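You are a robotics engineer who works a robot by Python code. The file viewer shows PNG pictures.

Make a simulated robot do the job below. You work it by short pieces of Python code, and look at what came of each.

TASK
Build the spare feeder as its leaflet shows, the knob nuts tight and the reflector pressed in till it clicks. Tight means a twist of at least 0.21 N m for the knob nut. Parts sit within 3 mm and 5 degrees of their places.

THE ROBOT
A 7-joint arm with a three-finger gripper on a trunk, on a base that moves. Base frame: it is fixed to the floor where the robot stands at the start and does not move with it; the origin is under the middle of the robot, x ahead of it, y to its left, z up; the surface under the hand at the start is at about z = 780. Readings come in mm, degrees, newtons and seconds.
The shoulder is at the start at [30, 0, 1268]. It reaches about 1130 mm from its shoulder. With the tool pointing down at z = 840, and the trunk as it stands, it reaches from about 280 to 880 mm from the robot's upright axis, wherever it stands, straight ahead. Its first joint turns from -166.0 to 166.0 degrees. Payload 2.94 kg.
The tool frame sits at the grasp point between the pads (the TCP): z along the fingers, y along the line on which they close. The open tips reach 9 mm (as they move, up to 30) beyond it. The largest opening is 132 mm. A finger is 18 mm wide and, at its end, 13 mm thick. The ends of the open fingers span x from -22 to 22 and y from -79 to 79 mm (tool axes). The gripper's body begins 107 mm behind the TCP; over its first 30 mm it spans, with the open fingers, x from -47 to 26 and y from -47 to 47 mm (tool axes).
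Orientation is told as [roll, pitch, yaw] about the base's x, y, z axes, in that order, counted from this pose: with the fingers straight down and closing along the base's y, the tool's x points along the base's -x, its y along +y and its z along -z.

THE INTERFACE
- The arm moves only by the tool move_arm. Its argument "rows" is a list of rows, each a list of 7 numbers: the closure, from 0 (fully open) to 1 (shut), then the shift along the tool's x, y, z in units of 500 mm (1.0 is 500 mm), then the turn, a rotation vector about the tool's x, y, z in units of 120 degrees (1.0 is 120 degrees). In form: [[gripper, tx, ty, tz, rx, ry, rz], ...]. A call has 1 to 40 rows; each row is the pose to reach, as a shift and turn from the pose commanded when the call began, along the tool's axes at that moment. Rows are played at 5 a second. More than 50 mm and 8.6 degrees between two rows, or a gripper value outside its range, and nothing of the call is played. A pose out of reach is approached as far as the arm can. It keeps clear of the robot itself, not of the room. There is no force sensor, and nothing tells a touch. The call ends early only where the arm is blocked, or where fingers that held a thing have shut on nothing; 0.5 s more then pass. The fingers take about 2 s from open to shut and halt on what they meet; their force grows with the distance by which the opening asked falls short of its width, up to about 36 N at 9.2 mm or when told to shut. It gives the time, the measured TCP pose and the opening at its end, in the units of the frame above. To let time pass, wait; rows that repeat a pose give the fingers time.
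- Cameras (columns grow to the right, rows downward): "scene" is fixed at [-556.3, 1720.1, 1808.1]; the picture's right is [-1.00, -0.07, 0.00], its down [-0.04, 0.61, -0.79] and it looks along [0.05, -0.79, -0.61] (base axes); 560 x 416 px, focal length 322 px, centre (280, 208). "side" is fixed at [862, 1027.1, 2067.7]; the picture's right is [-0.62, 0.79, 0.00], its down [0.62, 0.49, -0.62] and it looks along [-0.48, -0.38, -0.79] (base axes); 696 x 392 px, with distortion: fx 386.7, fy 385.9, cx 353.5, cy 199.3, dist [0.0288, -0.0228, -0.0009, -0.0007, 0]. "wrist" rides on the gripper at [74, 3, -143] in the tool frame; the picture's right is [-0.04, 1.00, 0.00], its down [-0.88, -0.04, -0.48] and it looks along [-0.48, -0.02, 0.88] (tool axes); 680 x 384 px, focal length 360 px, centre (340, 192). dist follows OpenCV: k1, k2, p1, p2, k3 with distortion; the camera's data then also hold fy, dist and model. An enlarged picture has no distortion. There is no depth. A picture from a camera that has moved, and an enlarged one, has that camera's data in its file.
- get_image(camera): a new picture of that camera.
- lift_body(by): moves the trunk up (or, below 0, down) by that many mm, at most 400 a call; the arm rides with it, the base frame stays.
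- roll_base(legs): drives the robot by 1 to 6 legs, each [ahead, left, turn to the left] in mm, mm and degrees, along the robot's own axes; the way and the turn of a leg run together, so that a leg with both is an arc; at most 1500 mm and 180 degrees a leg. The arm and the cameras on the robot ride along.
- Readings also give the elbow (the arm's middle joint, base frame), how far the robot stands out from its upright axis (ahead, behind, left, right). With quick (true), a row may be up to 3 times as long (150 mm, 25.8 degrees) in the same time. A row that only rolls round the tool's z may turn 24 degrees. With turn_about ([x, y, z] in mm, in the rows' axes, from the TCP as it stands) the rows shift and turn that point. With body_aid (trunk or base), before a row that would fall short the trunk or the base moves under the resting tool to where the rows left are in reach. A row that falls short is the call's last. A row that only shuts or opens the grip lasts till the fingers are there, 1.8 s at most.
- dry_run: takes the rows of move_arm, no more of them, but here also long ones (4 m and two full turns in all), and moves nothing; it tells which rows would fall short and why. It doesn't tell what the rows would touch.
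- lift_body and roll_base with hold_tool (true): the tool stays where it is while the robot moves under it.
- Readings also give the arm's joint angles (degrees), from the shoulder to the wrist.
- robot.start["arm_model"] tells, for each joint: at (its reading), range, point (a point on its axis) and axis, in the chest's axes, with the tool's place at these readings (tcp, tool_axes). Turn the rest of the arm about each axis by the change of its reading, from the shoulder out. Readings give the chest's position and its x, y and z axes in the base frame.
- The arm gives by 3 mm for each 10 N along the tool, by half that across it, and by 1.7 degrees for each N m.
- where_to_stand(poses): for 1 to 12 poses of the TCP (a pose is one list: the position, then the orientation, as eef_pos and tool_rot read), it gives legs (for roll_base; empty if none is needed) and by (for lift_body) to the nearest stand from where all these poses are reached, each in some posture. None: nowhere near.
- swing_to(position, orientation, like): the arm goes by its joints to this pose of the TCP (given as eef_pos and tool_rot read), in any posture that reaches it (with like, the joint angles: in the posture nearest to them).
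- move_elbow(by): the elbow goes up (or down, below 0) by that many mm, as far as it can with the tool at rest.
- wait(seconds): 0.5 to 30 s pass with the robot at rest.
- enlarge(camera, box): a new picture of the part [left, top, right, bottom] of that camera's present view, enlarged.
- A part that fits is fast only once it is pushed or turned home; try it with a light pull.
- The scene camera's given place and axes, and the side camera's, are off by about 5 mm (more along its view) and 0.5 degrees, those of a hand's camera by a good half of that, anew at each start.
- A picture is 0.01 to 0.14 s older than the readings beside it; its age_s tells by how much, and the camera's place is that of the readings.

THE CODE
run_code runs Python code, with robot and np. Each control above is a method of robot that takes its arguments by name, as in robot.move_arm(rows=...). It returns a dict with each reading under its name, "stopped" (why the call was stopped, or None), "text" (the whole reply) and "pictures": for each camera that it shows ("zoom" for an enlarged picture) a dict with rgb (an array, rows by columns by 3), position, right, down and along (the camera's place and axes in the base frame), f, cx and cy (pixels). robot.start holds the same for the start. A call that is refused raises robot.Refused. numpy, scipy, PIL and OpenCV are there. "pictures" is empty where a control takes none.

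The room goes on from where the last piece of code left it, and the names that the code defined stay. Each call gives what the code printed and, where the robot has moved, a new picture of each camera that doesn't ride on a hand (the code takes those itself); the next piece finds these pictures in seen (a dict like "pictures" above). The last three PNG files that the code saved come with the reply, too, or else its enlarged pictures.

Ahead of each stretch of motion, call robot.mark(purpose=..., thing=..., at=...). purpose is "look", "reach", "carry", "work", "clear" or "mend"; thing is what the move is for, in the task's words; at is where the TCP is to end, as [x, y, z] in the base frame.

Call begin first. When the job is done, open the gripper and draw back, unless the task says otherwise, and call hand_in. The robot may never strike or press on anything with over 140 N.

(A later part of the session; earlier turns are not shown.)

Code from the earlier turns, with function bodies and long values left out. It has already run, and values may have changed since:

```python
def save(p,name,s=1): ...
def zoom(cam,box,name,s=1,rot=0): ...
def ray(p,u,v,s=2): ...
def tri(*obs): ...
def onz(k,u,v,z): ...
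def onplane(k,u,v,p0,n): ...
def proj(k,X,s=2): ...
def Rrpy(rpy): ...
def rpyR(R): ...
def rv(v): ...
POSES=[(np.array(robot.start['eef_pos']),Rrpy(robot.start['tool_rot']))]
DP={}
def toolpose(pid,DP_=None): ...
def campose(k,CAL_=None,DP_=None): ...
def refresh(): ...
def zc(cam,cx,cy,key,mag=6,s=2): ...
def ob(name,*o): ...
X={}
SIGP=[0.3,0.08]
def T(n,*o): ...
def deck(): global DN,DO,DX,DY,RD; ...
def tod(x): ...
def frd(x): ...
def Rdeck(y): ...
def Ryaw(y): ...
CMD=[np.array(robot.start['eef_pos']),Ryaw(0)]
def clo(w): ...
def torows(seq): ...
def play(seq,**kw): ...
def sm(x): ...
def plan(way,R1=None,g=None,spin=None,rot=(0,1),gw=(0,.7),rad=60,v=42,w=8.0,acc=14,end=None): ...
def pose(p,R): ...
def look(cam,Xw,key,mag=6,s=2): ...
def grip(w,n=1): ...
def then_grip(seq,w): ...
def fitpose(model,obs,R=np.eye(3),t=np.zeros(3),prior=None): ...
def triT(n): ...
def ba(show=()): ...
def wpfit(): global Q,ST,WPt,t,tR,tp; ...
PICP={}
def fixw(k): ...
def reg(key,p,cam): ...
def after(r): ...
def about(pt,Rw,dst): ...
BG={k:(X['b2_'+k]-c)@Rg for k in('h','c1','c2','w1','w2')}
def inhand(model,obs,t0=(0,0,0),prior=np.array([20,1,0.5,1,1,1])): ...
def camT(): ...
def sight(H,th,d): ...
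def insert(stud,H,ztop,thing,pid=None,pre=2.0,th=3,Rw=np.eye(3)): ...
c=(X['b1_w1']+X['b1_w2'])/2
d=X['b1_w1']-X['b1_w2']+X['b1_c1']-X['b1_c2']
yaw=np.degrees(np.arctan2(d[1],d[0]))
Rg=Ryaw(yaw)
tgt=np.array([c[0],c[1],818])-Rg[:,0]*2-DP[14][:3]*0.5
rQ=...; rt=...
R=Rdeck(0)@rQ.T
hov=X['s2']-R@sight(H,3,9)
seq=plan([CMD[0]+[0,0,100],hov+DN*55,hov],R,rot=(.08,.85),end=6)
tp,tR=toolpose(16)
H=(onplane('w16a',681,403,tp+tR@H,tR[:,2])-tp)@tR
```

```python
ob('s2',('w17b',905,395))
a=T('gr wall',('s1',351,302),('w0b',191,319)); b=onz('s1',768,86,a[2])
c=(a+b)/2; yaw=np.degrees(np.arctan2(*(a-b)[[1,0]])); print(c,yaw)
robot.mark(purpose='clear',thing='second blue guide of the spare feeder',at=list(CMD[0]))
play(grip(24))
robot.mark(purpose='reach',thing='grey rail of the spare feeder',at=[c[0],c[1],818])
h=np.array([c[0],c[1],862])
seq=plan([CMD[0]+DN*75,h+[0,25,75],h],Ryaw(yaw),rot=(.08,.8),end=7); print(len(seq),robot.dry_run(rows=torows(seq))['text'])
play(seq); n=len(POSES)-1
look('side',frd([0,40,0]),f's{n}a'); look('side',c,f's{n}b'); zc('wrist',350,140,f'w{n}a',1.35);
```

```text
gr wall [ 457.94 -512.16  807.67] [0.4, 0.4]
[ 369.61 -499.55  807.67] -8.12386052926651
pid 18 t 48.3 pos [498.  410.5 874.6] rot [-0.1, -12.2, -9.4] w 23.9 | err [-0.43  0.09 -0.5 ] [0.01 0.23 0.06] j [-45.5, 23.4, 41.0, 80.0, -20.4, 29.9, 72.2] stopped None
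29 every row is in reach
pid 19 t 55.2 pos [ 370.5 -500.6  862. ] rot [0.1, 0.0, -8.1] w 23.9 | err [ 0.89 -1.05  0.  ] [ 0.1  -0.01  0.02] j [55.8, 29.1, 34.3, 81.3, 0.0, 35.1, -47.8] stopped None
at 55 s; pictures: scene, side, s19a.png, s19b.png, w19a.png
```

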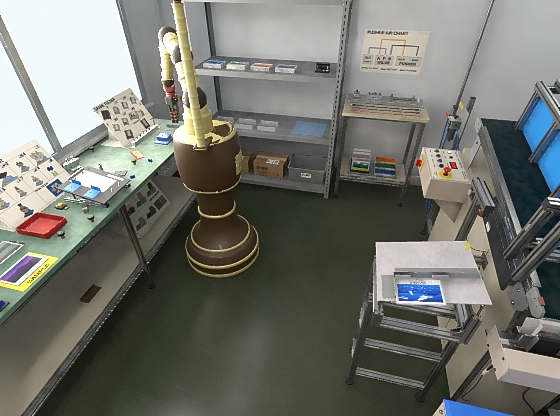

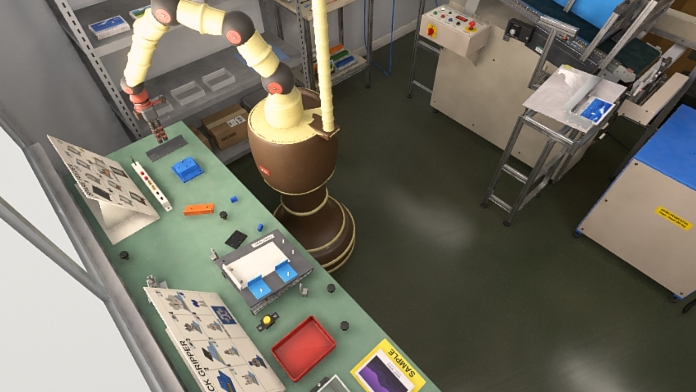

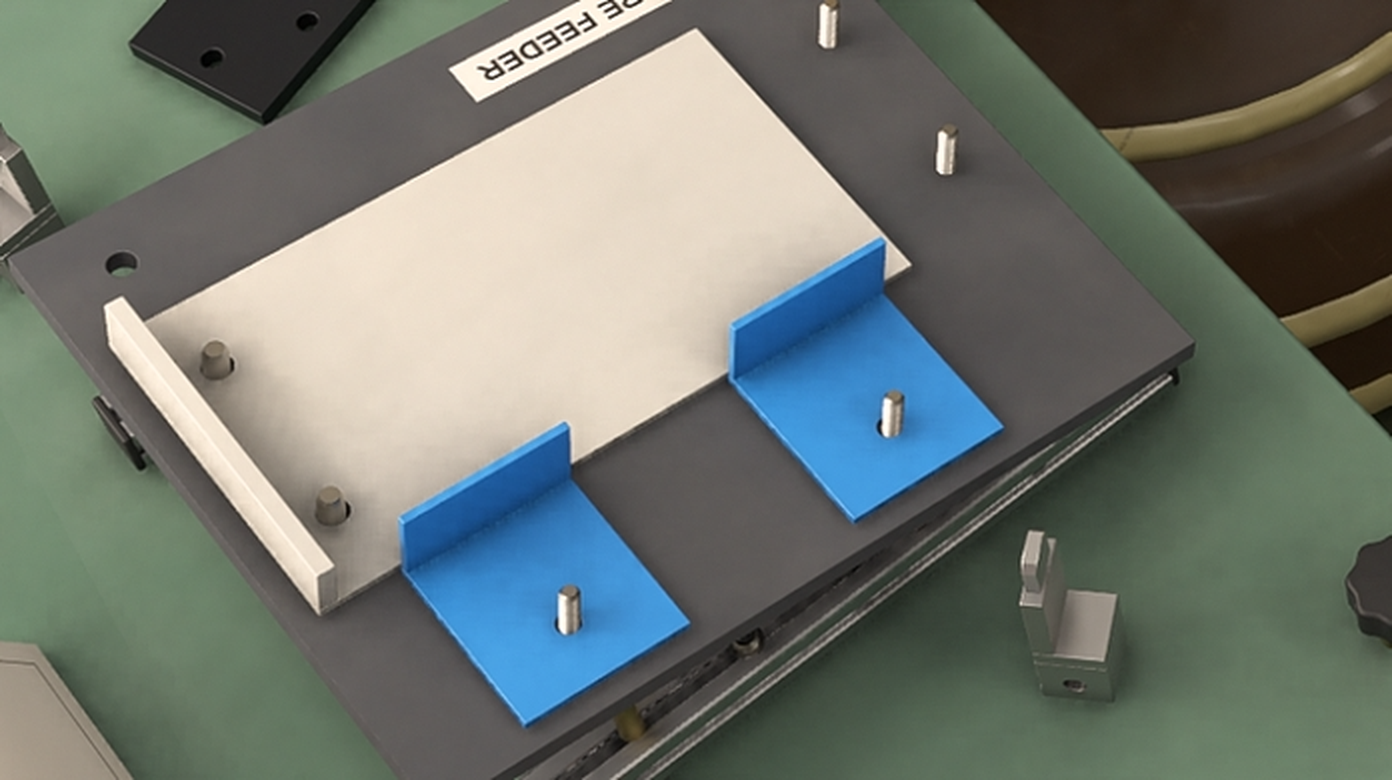

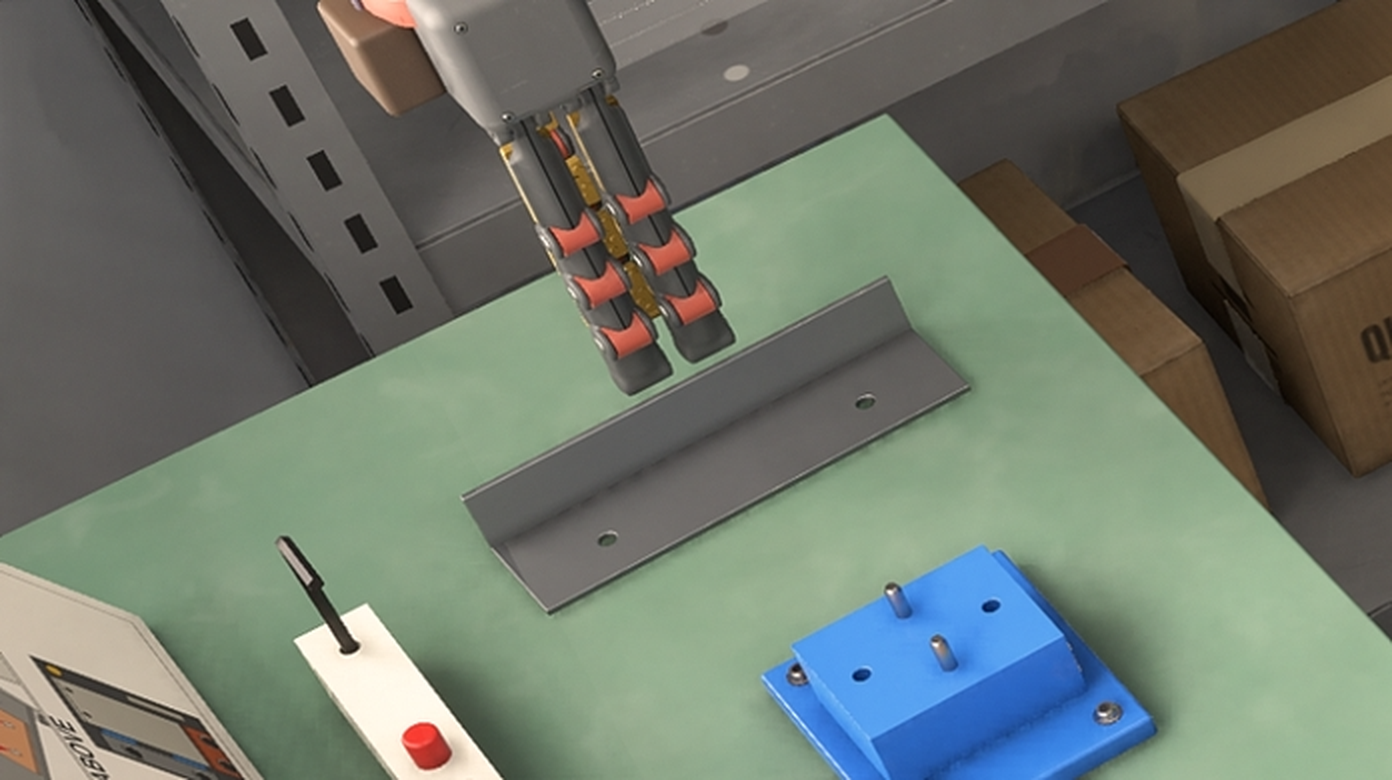

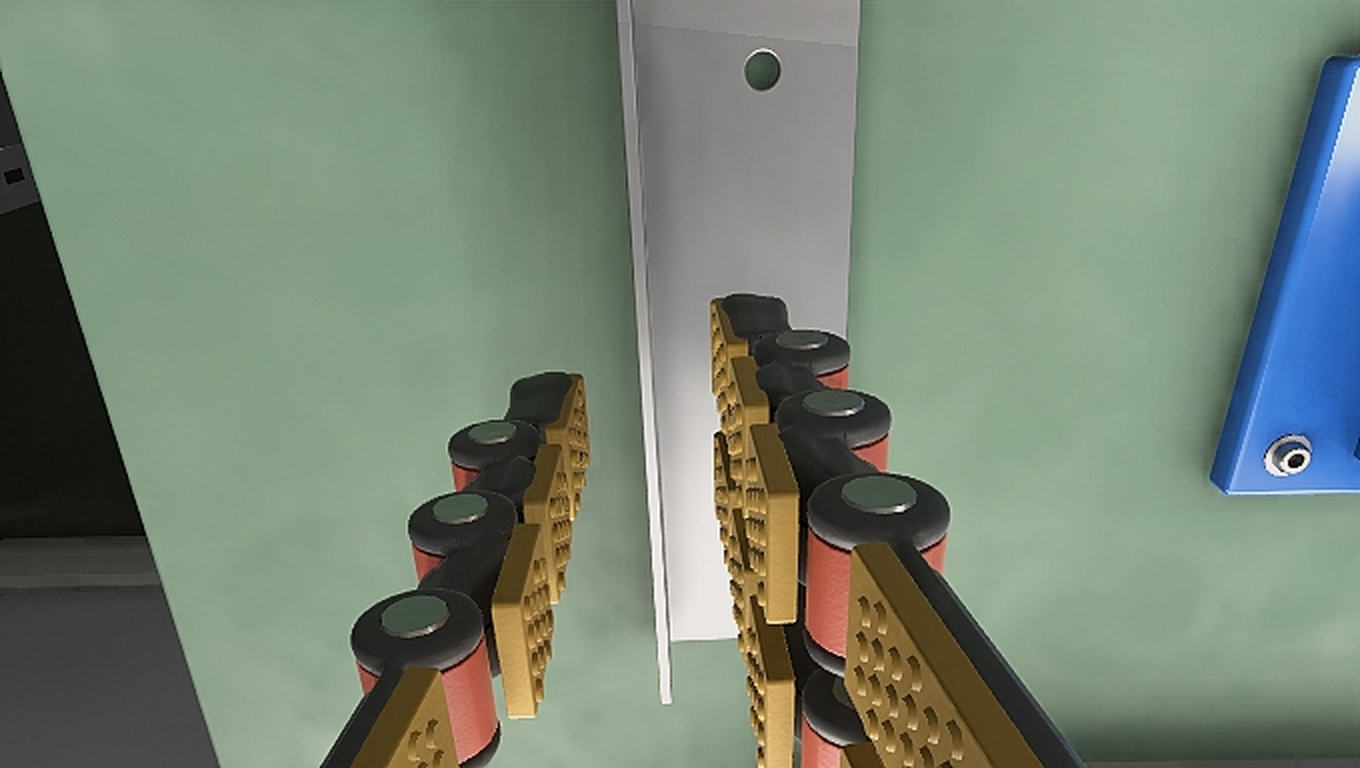

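```python
ob('gr_h2',('w19a',762,69),('s19b',865,402),('s1',746,208)); ob('gr_h1',('s19b',607,538),('cl',1005,609))
ob('gr_w1',('w19a',666,703),('s19b',463,497),('s1',351,302),('w0b',191,319)); ob('gr_c1',('s19b',549,610))
ba(('gr',));deck()
zf=(X['gr_h1'][2]+X['gr_h2'][2])/2
G={'h1':X['gr_h1'],'h2':X['gr_h2'],'w1':X['gr_w1'],'c1':X['gr_c1'],'c2':onz('s19b',969,386,X['gr_c1'][2]),'w2':onz('s19b',887,279,X['gr_w1'][2]),'wl':onz('w19a',623,0,X['gr_w1'][2])}
d=G['w1']-G['wl']; yaw=np.degrees(np.arctan2(d[1],d[0])); Rg=Ryaw(yaw); c=(G['w1']+G['w2'])/2; c[2]=819
c=c+Rg[:,1]*((G['w1']-c)@Rg[:,1])
GM={k:(v-c)@Rg for k,v in G.items()}; print(yaw,c,GM)
tgt=c-DP[19][:3]*0.7
robot.mark(purpose='reach',thing='grey rail of the spare feeder',at=list(tgt))
play(then_grip(plan([tgt+[0,0,20],tgt],Rg,rot=(0,.5),end=5),0))
zc('wrist',340,192,'w20',1); zc('wrist',370,50,'w20a',4); look('side',c,'s20b');
```

```text
rms 0.67
side [-1.81  2.67  0.35  0.29 -0.24  0.11] sd [1.63 2.   2.01 0.07 0.06 0.06]
scene [-4.37 10.29 -7.1  -0.22 -0.04  0.08] sd [2.75 2.33 2.03 0.05 0.07 0.07]
wrist [ 1.72  2.35  1.74 -0.16 -0.32  0.42] sd [0.31 0.52 0.85 0.08 0.08 0.06]
  big or_c2 cp [-1.11 -2.72]
dp 0 [ 0.34 -0.38 -0.81  0.02 -0.04 -0.05]
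dp 2 [ 0.05 -0.12  0.47 -0.05  0.01 -0.09]
dp 4 [-0.3   0.19  0.17  0.03  0.07 -0.01]
dp 5 [-0.43  0.26  0.45 -0.04 -0.01 -0.02]
dp 8 [-0.65 -0.24  0.16  0.   -0.01 -0.03]
dp 9 [ 0.4  -0.19 -0.   -0.02  0.02  0.05]
dp 11 [-0.19 -0.18 -0.26 -0.    0.03  0.03]
dp 12 [ 0.03 -0.26 -0.01 -0.   -0.   -0.  ]
dp 14 [ 0.04 -0.32  0.64 -0.01 -0.01 -0.01]
dp 16 [ 0.48  0.79 -0.23  0.05 -0.01  0.05]
dp 17 [ 0.    0.08  0.01  0.   -0.    0.  ]
dp 19 [ 0.1   0.35 -0.52  0.01  0.01  0.02]
gr_h1 [ 427.61 -480.69  781.56] sd [0.51 0.7  1.14]
gr_c1 [ 464.35 -465.98  780.27] sd [0.5  0.69 1.16]
gr_h2 [ 318.82 -465.75  781.22] sd [0.5  0.61 1.17]
gr_w1 [ 457.98 -512.64  808.12] sd [0.52 0.61 1.14]
deck [533.42 357.66 843.85] [ -0.07 -12.14  -9.48]
-7.937988883780375 [ 369.7  -500.33  819.  ] {'h1': array([-54.65,  27.45,  37.44]), 'h2': array([55.16, 27.23, 37.78]), 'w1': array([-89.13,  -0.  ,  10.88]), 'c1': array([-89.01,  47.09,  38.73]), 'c2': array([89.85, 46.8 , 38.73]), 'w2': array([89.13,  1.24, 10.88]), 'wl': array([69.73,  0.  , 10.88])}
pid 20 t 57.5 pos [ 369.4 -501.2  819.3] rot [0.1, 0.2, -8.1] w 2.7 | err [-0.23 -0.63 -0.07] [ 0.13  0.18 -0.16] j [55.9, 33.1, 35.5, 79.2, 0.0, 32.1, -47.8] stopped None
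at 58 s; pictures: scene, side, w20.png, w20a.png, s20b.png
```

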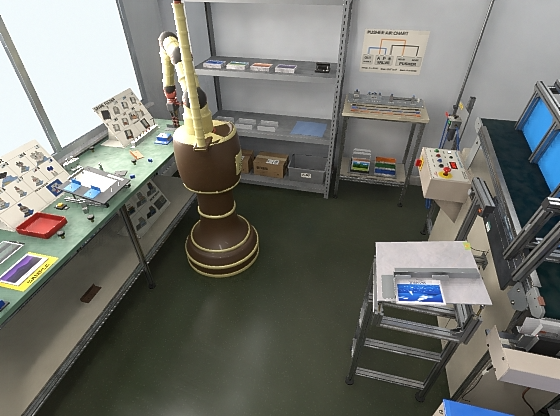

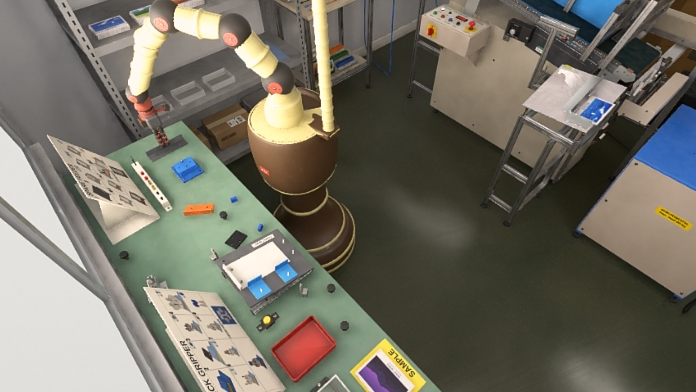

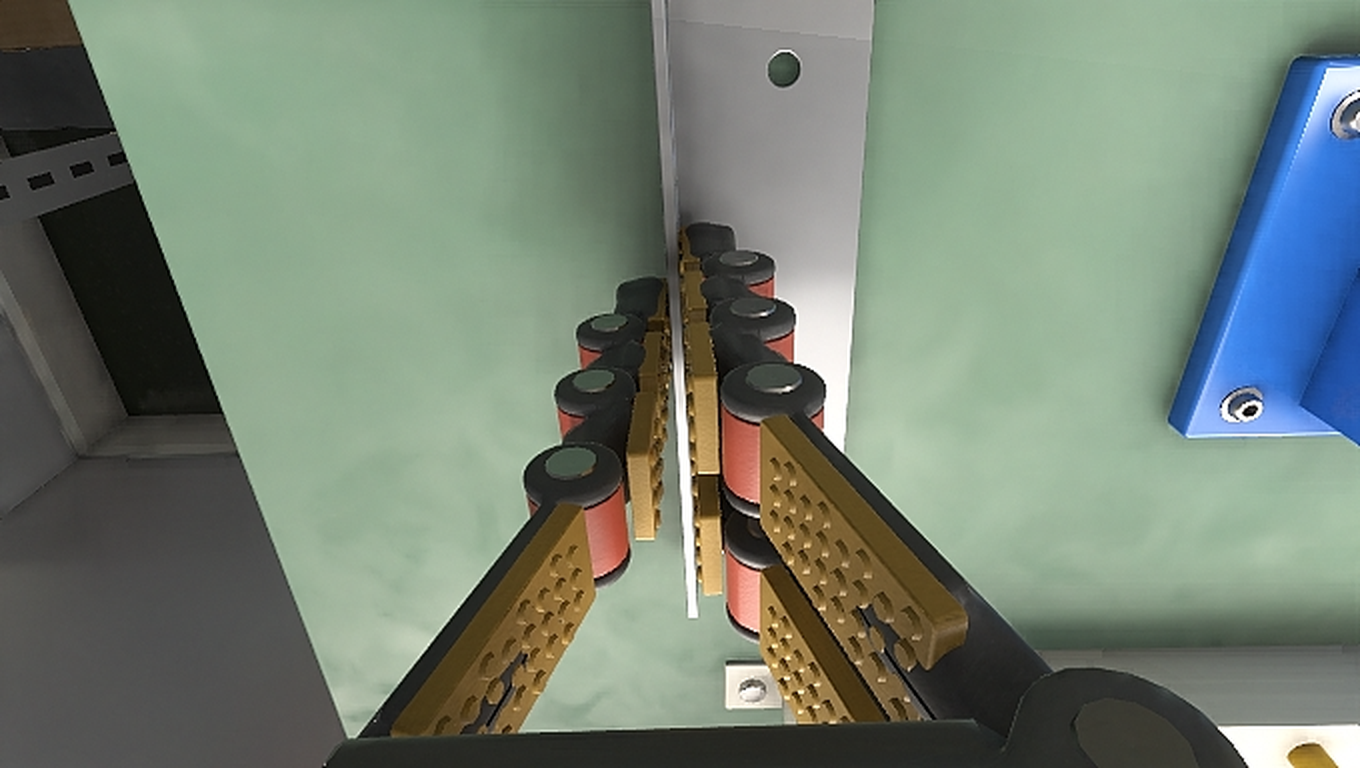

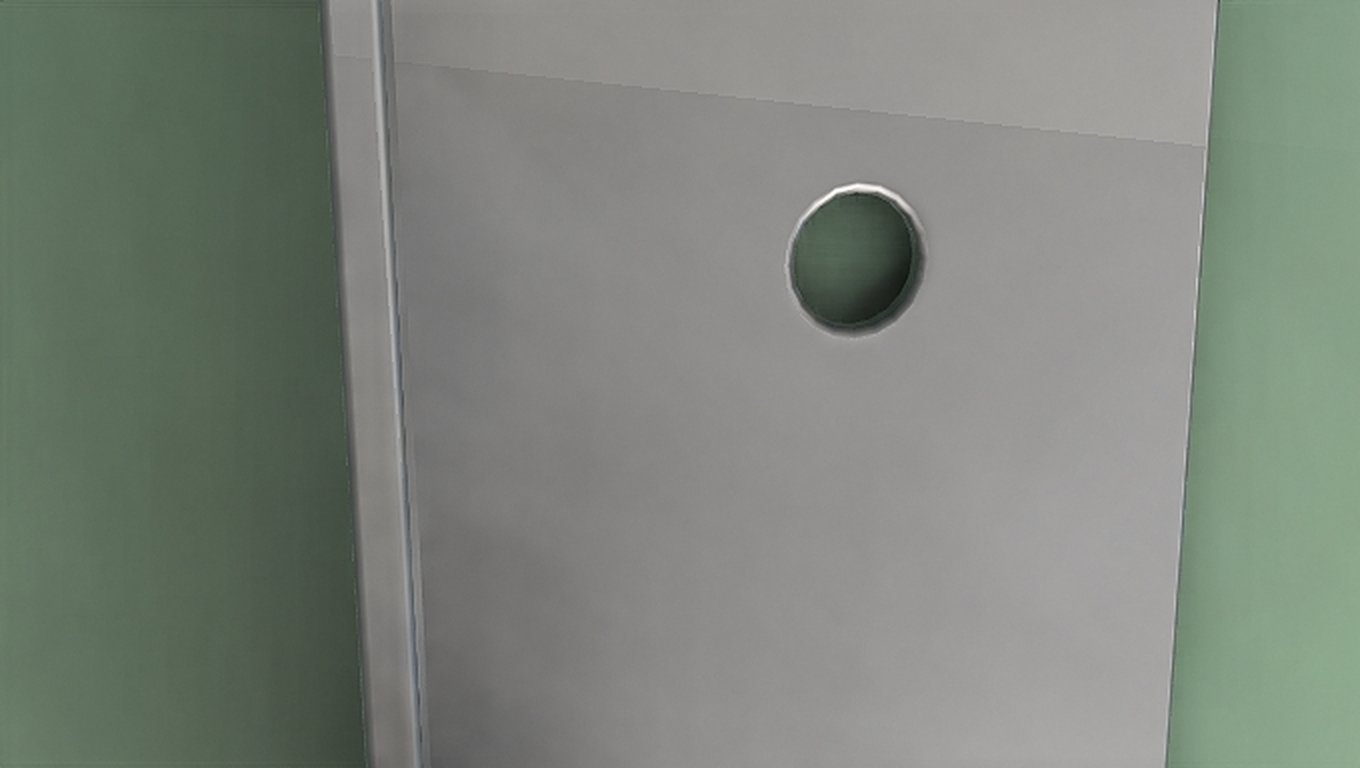

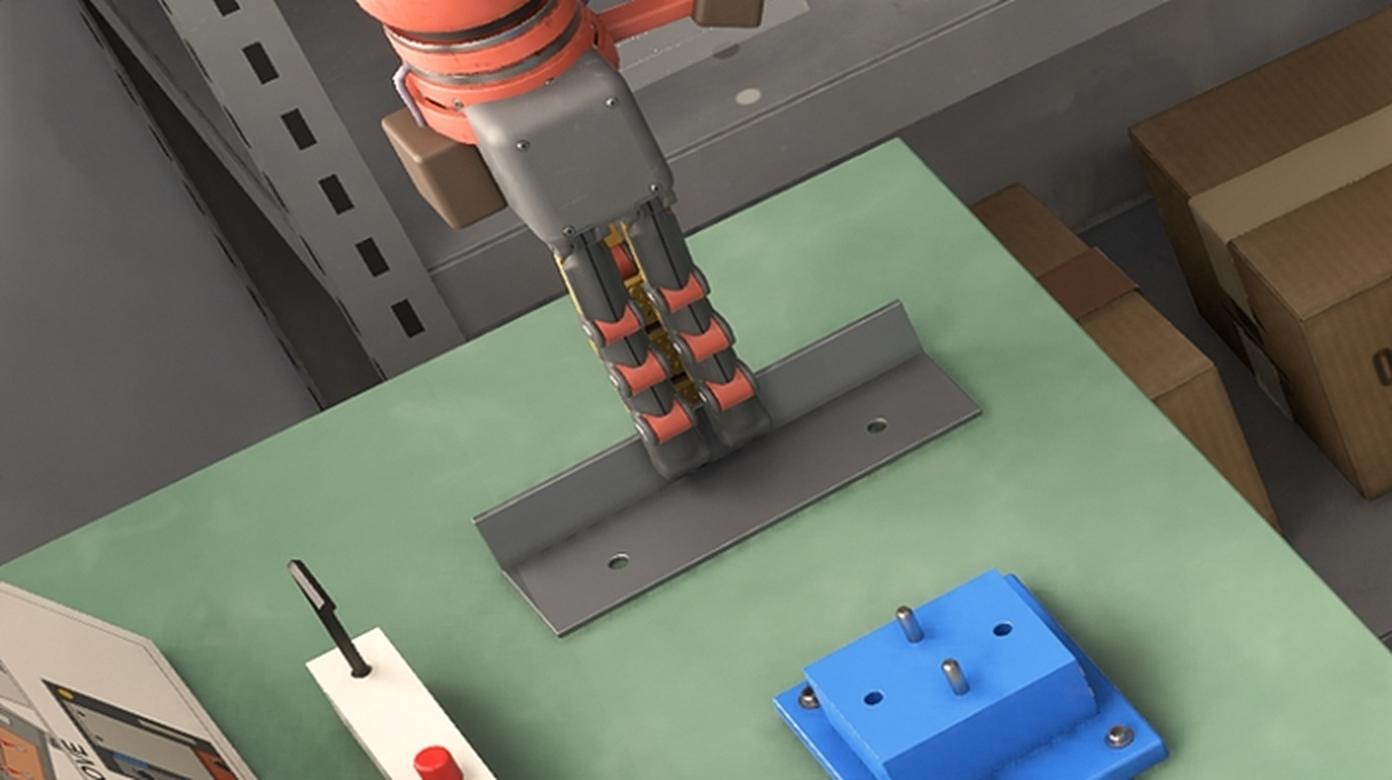

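```python
rQ,rt=inhand(GM,[('h2','w20a',856,260),('w1','w20',693,617),('h1','s20b',618,561),('h2','s20b',877,425),('c1','s20b',560,633),('c2','s20b',981,410)],prior=np.array([20,1,.5,.3,.3,1]))
H=rQ@GM['h2']+rt; H1=rQ@GM['h1']+rt; print(H,H1)
sd=tod(X['s1'])-tod(X['s2']); ya=np.degrees(np.arctan2(sd[1],sd[0]))-np.degrees(np.arctan2((H1-H)[1],-(H1-H)[0])); print(sd,ya)
R=Rdeck(ya); hov=X['s2']-R@sight(H,3,9)
robot.mark(purpose='carry',thing='grey rail of the spare feeder',at=list(X['s2']-DN*13.8-R@H))
seq=plan([CMD[0]+[0,0,115],hov+DN*60,hov],R,rot=(.3,.85),end=6); print(len(seq),robot.dry_run(rows=torows(seq))['text'])
play(seq)
look('wrist',X['s2'],'w21a',6); zc('wrist',340,192,'w21',1); look('side',frd([16,70,20]),'s21a'); print(proj('w21a',X['s2']),proj('w21a',CMD[0]+CMD[1]@H))
```

```text
fit d [-0.77 -0.05 -0.05] [ 0.01 -0.15  0.07] sd [0.17 0.19 0.27 0.28 0.21 0.15] res [1.58 1.03 2.19 2.76 3.16 2.82]
[54.25 27.25 37.88] [-55.55  27.33  37.25]
[109.46  -0.35  -0.4 ] -0.22527831471009074
31 every row is in reach
pid 21 t 64.7 pos [544.4 417.8 912.1] rot [0.0, -12.1, -9.8] w 2.7 | err [ 0.23  1.33 -0.3 ] [ 0.02  0.03 -0.09] j [-43.0, 25.7, 35.9, 76.5, -16.9, 35.3, 66.1] stopped None
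[681.45 384.03] [686.28 387.67]
at 65 s; pictures: scene, side, w21a.png, w21.png, s21a.png
```

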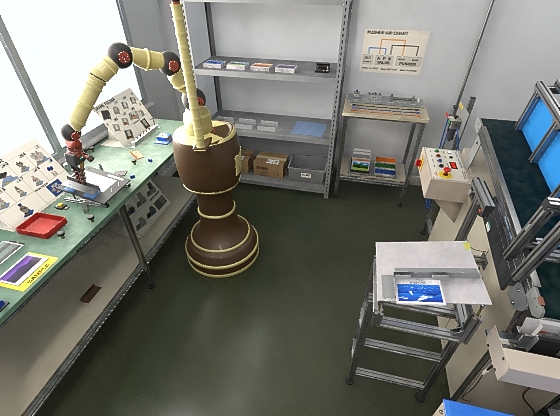

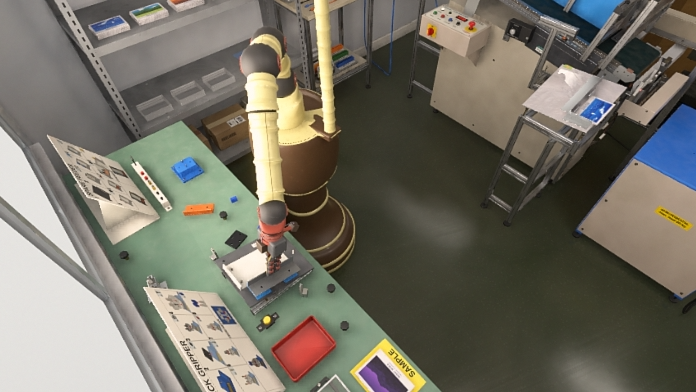

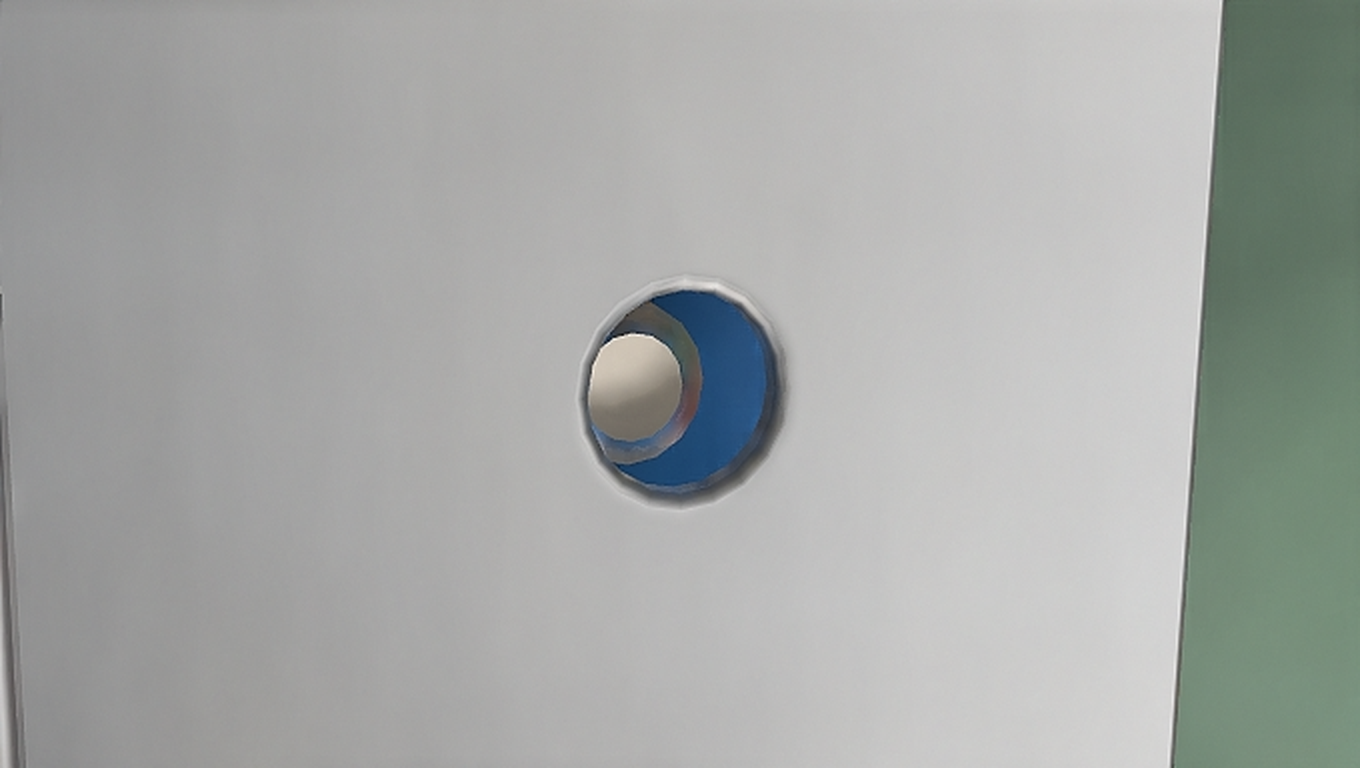

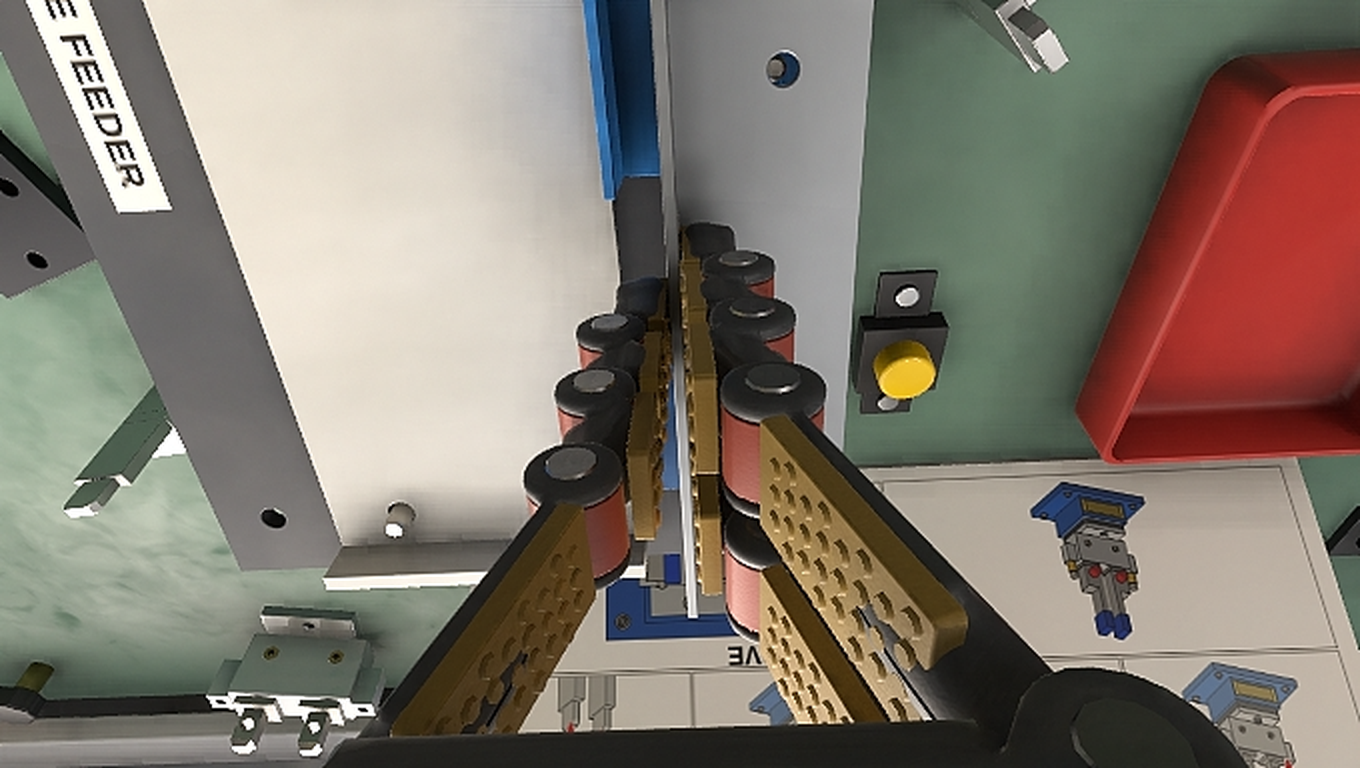

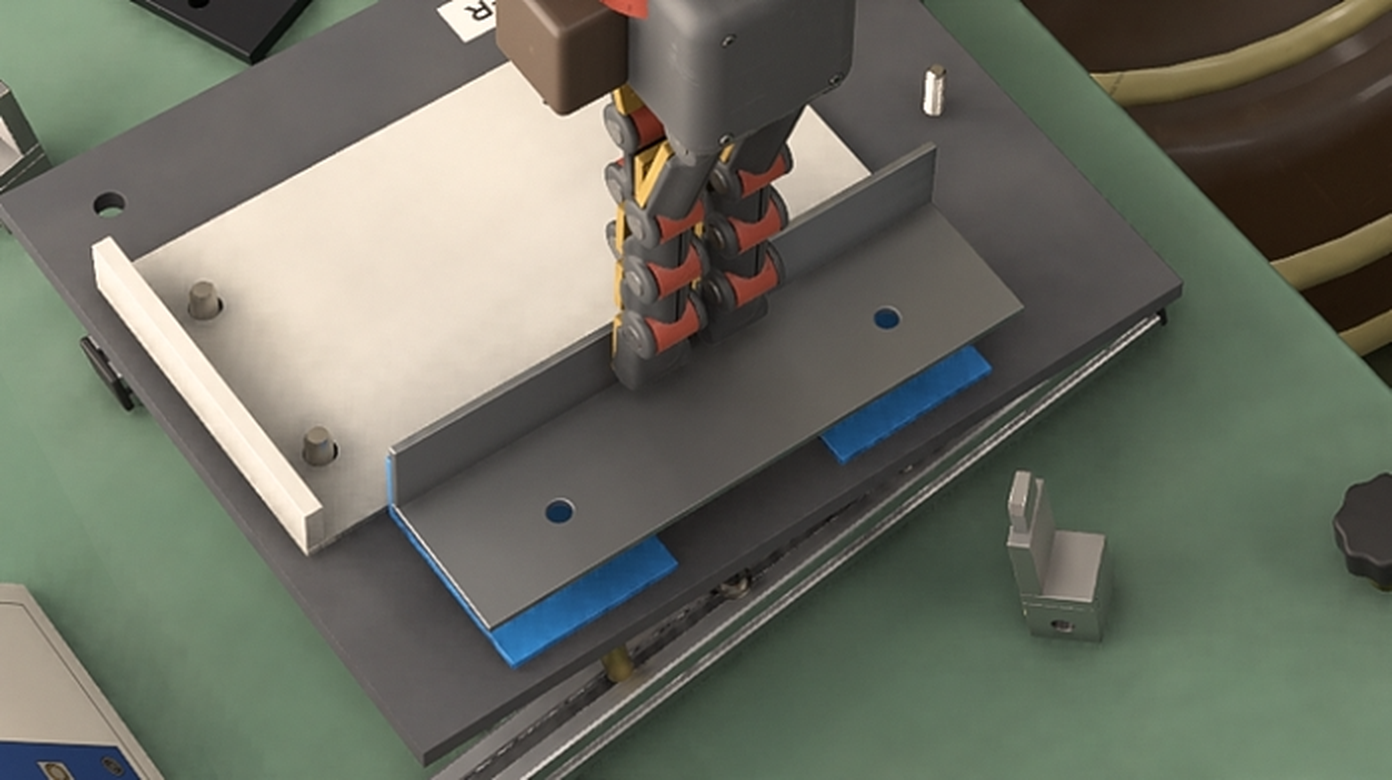

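```python
look('wrist',X['s2'],'w21b',6); print(PICP[21][0]-CMD[0]); print({k:(PICP[k][0]-POSES[k][0]) for k in PICP})
```

```text
[0.76 2.31 1.06]
{0: array([ 1.18,  0.4 , -0.62]), 2: array([ 0.12, -0.22,  0.85]), 3: array([-0.26, -0.2 , -0.37]), 4: array([-0.96,  0.35, -0.86]), 5: array([0.14, 0.33, 0.46]), 6: array([-1.94,  0.57,  3.05]), 8: array([-0.78, -0.48,  0.89]), 9: array([ 0.88, -0.76,  1.72]), 10: array([-0.54, -0.84,  0.2 ]), 11: array([-0.97,  0.8 ,  0.65]), 12: array([0.97, 1.12, 0.67]), 14: array([-0.31, -0.39,  2.14]), 15: array([-0.57, -0.61,  0.83]), 16: array([-0.24,  2.38,  0.34]), 17: array([0.63, 0.62, 0.71]), 19: array([2.09, 0.39, 0.35]), 20: array([ 0.18,  0.29, -0.73]), 21: array([0.76, 2.31, 1.06])}
at 65 s; pictures: w21b.png
```

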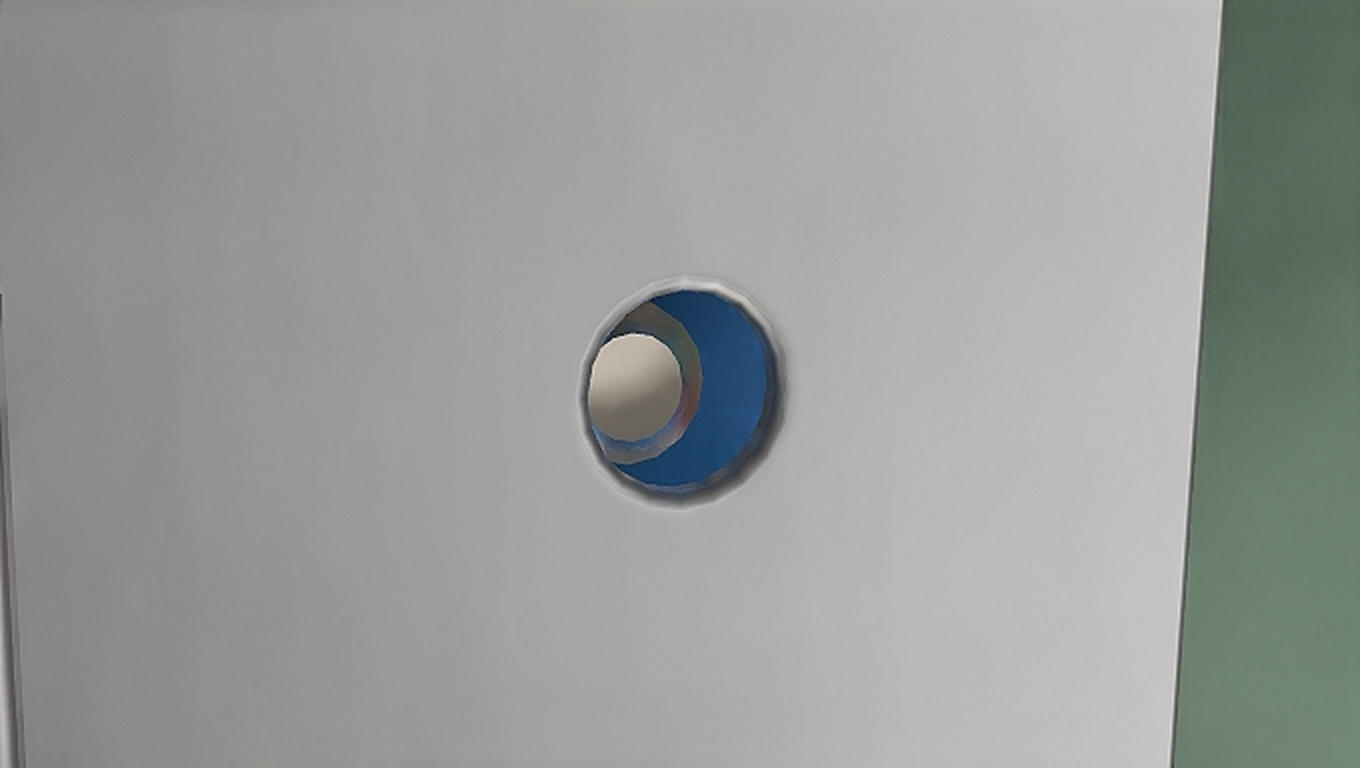

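```python
ob('s2',('w21a',634,387));ob('hole',('w21',273,518));ob('lb2',('w21',118,213));ob('pin1',('w21',394,529));ob('cD',('w21',242,570))
SIGP[:]=[0.7,0.1]
ba(('s1','s2'));deck()
tp,tR=toolpose(21); H=(onplane('w21a',684,392,tp+tR@H,tR[:,2])-tp)@tR; print(H)
for hh,uv in((H,(887,317)),(H1,(560,510))): w=tp+tR@hh; print(tod(w),tod(onplane('s21a',*uv,w,DN)))
print(tod(X['s2']),tod(X['s1']))
p1=X['s2']+DN*4.5-CMD[1]@H-DP[21][:3]*0.4
play(plan([p1],v=3,acc=2,end=1))
look('wrist',CMD[0]+CMD[1]@H,'w22a',6); look('side',frd([16,70,20]),'s22a'); print(proj('w22a',X['s2']),proj('w22a',CMD[0]+CMD[1]@H),proj('s22a',X['s1']),proj('s22a',X['s2']))
```

```text
rms 0.67
side [-2.21  2.7   0.72  0.29 -0.23  0.1 ] sd [1.69 2.   2.09 0.07 0.07 0.06]
scene [-4.43  9.84 -6.56 -0.22 -0.05  0.07] sd [2.81 2.37 2.11 0.05 0.07 0.07]
wrist [ 1.74  2.34  1.79 -0.17 -0.32  0.43] sd [0.31 0.53 0.86 0.08 0.07 0.07]
  big or_c2 cp [-1.11 -2.7 ]
dp 0 [ 0.36 -0.43 -0.92  0.02 -0.03 -0.03]
dp 2 [-0.02 -0.18  0.5  -0.05  0.02 -0.08]
dp 4 [-0.38  0.08  0.22  0.03  0.07  0.  ]
dp 5 [-0.5   0.17  0.5  -0.04 -0.    0.  ]
dp 8 [-0.67 -0.31  0.19  0.   -0.01 -0.03]
dp 9 [ 0.4  -0.27  0.03 -0.02  0.02  0.06]
dp 11 [-0.18 -0.33 -0.33 -0.01  0.03  0.03]
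dp 12 [ 0.02 -0.4  -0.04 -0.   -0.   -0.  ]
dp 14 [ 0.13 -0.38  0.71 -0.01 -0.01 -0.  ]
dp 16 [ 0.46  0.55 -0.3   0.03 -0.    0.06]
dp 17 [-0.04 -0.18 -0.05 -0.    0.   -0.  ]
dp 19 [ 0.17  0.44 -0.64  0.01  0.01  0.02]
dp 21 [ 0.07  1.47  0.2   0.04 -0.03 -0.07]
s1 [612.55 433.28 877.98] sd [0.42 0.35 0.99]
s2 [506.98 451.15 855.28] sd [0.42 0.37 0.98]
deck [533.39 357.5  843.9 ] [ -0.07 -12.14  -9.47]
[54.07 27.2  37.88]
[-38.72  88.83  29.19] [-38.77  88.63  29.19]
[70.9  88.37 29.87] [70.92 88.2  29.87]
[-38.14  88.    19.95] [71.32 87.75 19.63]
pid 22 t 65.6 pos [545.4 416.8 908.9] rot [0.0, -12.1, -9.9] w 2.7 | err [-0.28  0.45  0.89] [ 0.02  0.03 -0.19] j [-42.8, 26.1, 36.0, 76.3, -17.0, 35.0, 66.1] stopped None
[679.02 367.11] [677.97 380.01] [558.17 530.45] [882.67 335.47]
at 66 s; pictures: scene, side, w22a.png, s22a.png
```

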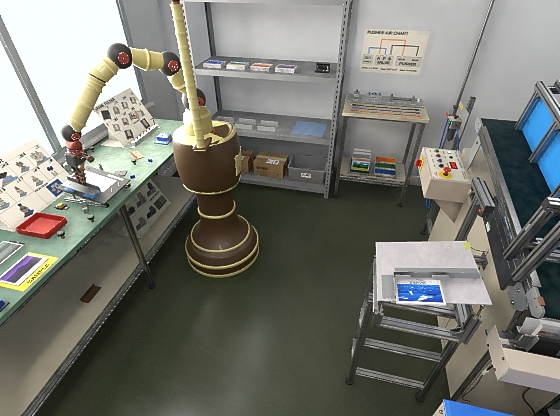

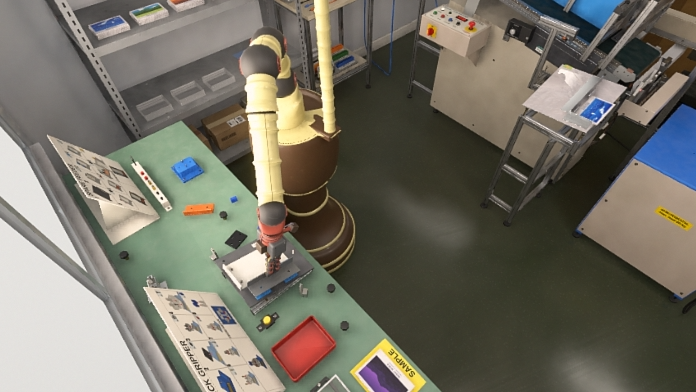

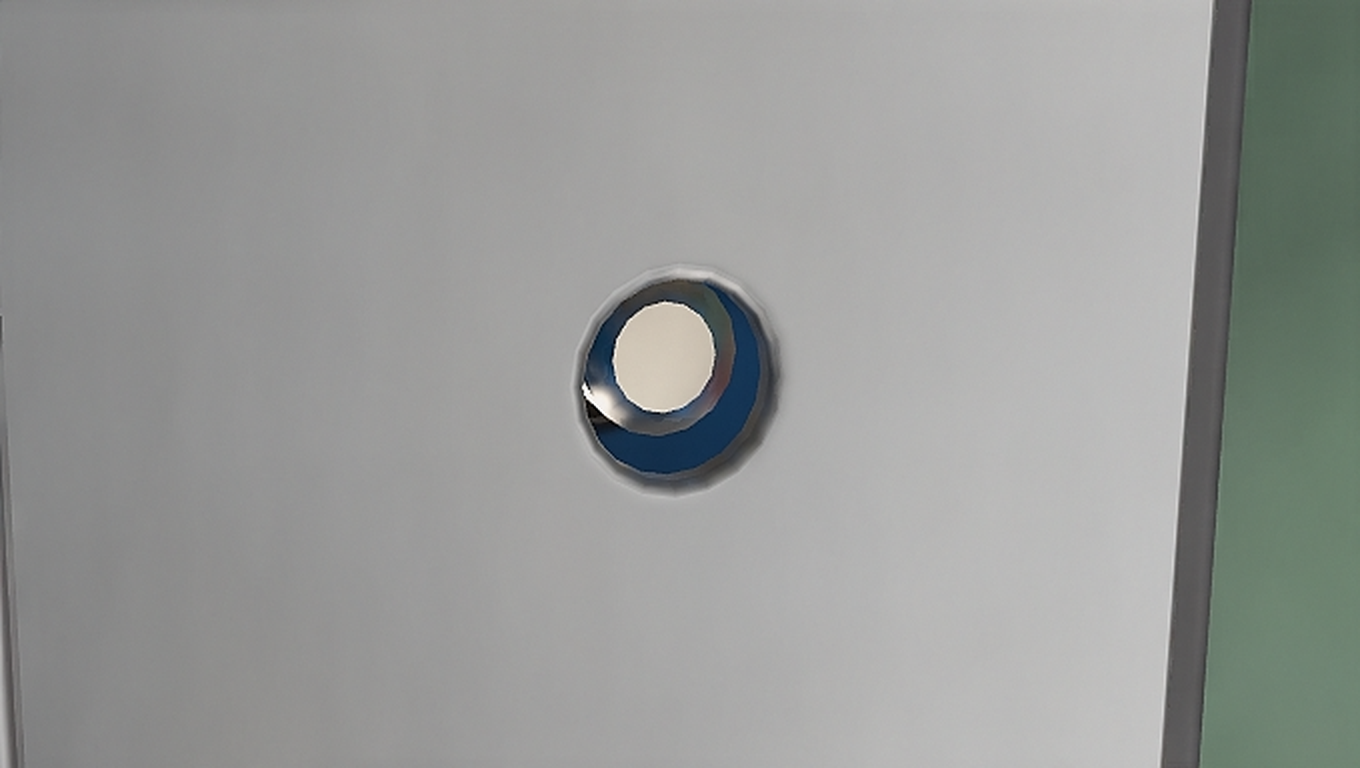

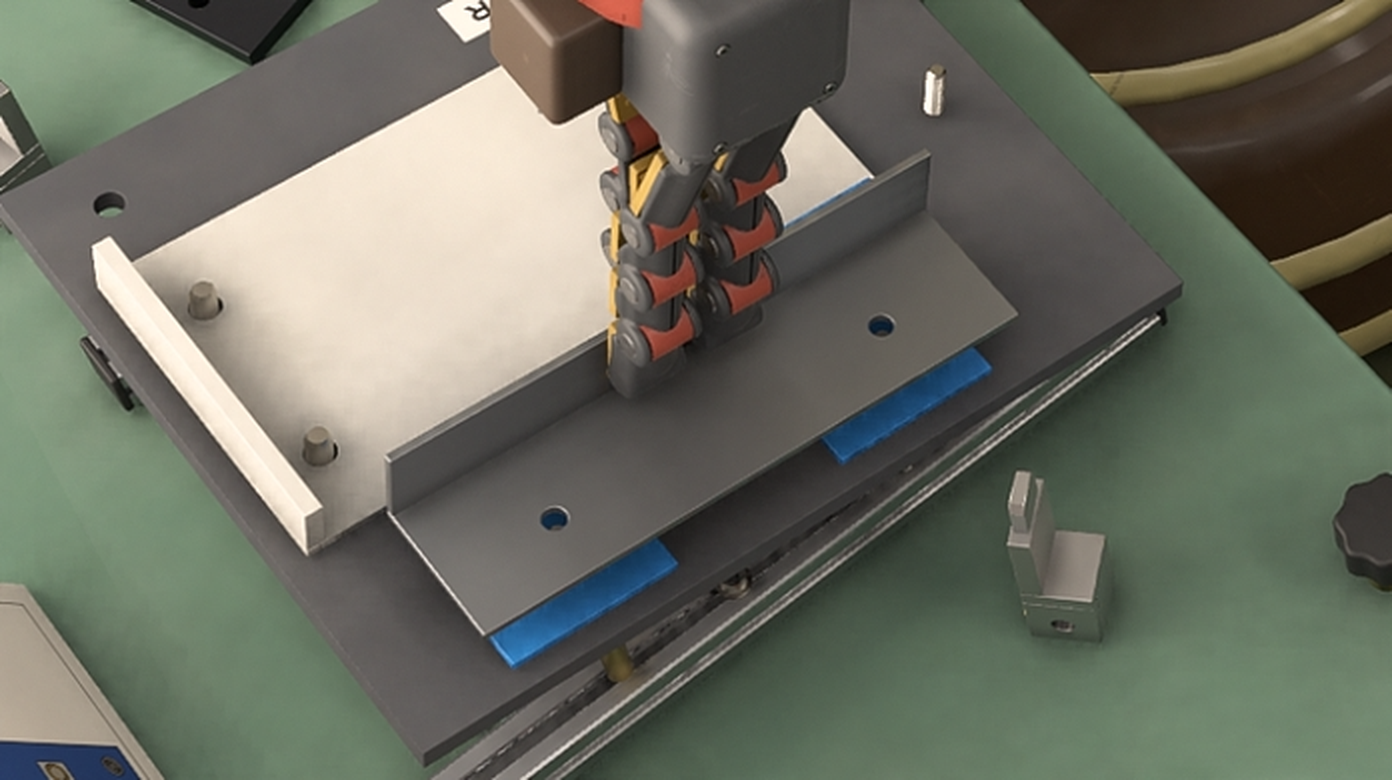

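```python
p1=CMD[0]-DX*0.5-DN*1.5; p2=p1-DN*(19.95+3-6.0)
robot.mark(purpose='carry',thing='grey rail of the spare feeder',at=list(p2))
play(plan([p1,p2],v=5,acc=2,end=2,rad=1))
zc('wrist',340,192,'w23',1); look('side',frd([16,70,20]),'s23a'); look('scene',frd([16,70,20]),'c23a'); print(proj('w23',X['s2']))
```

```text
pid 23 t 67.2 pos [549.9 415.1 891. ] rot [0.0, -12.1, -9.8] w 2.7 | err [ 0.88 -0.67  1.13] [ 0.02  0.03 -0.09] j [-42.5, 27.8, 36.5, 75.4, -17.4, 33.7, 66.3] stopped None
[794.56  77.66]
at 67 s; pictures: scene, side, w23.png, s23a.png, c23a.png
```

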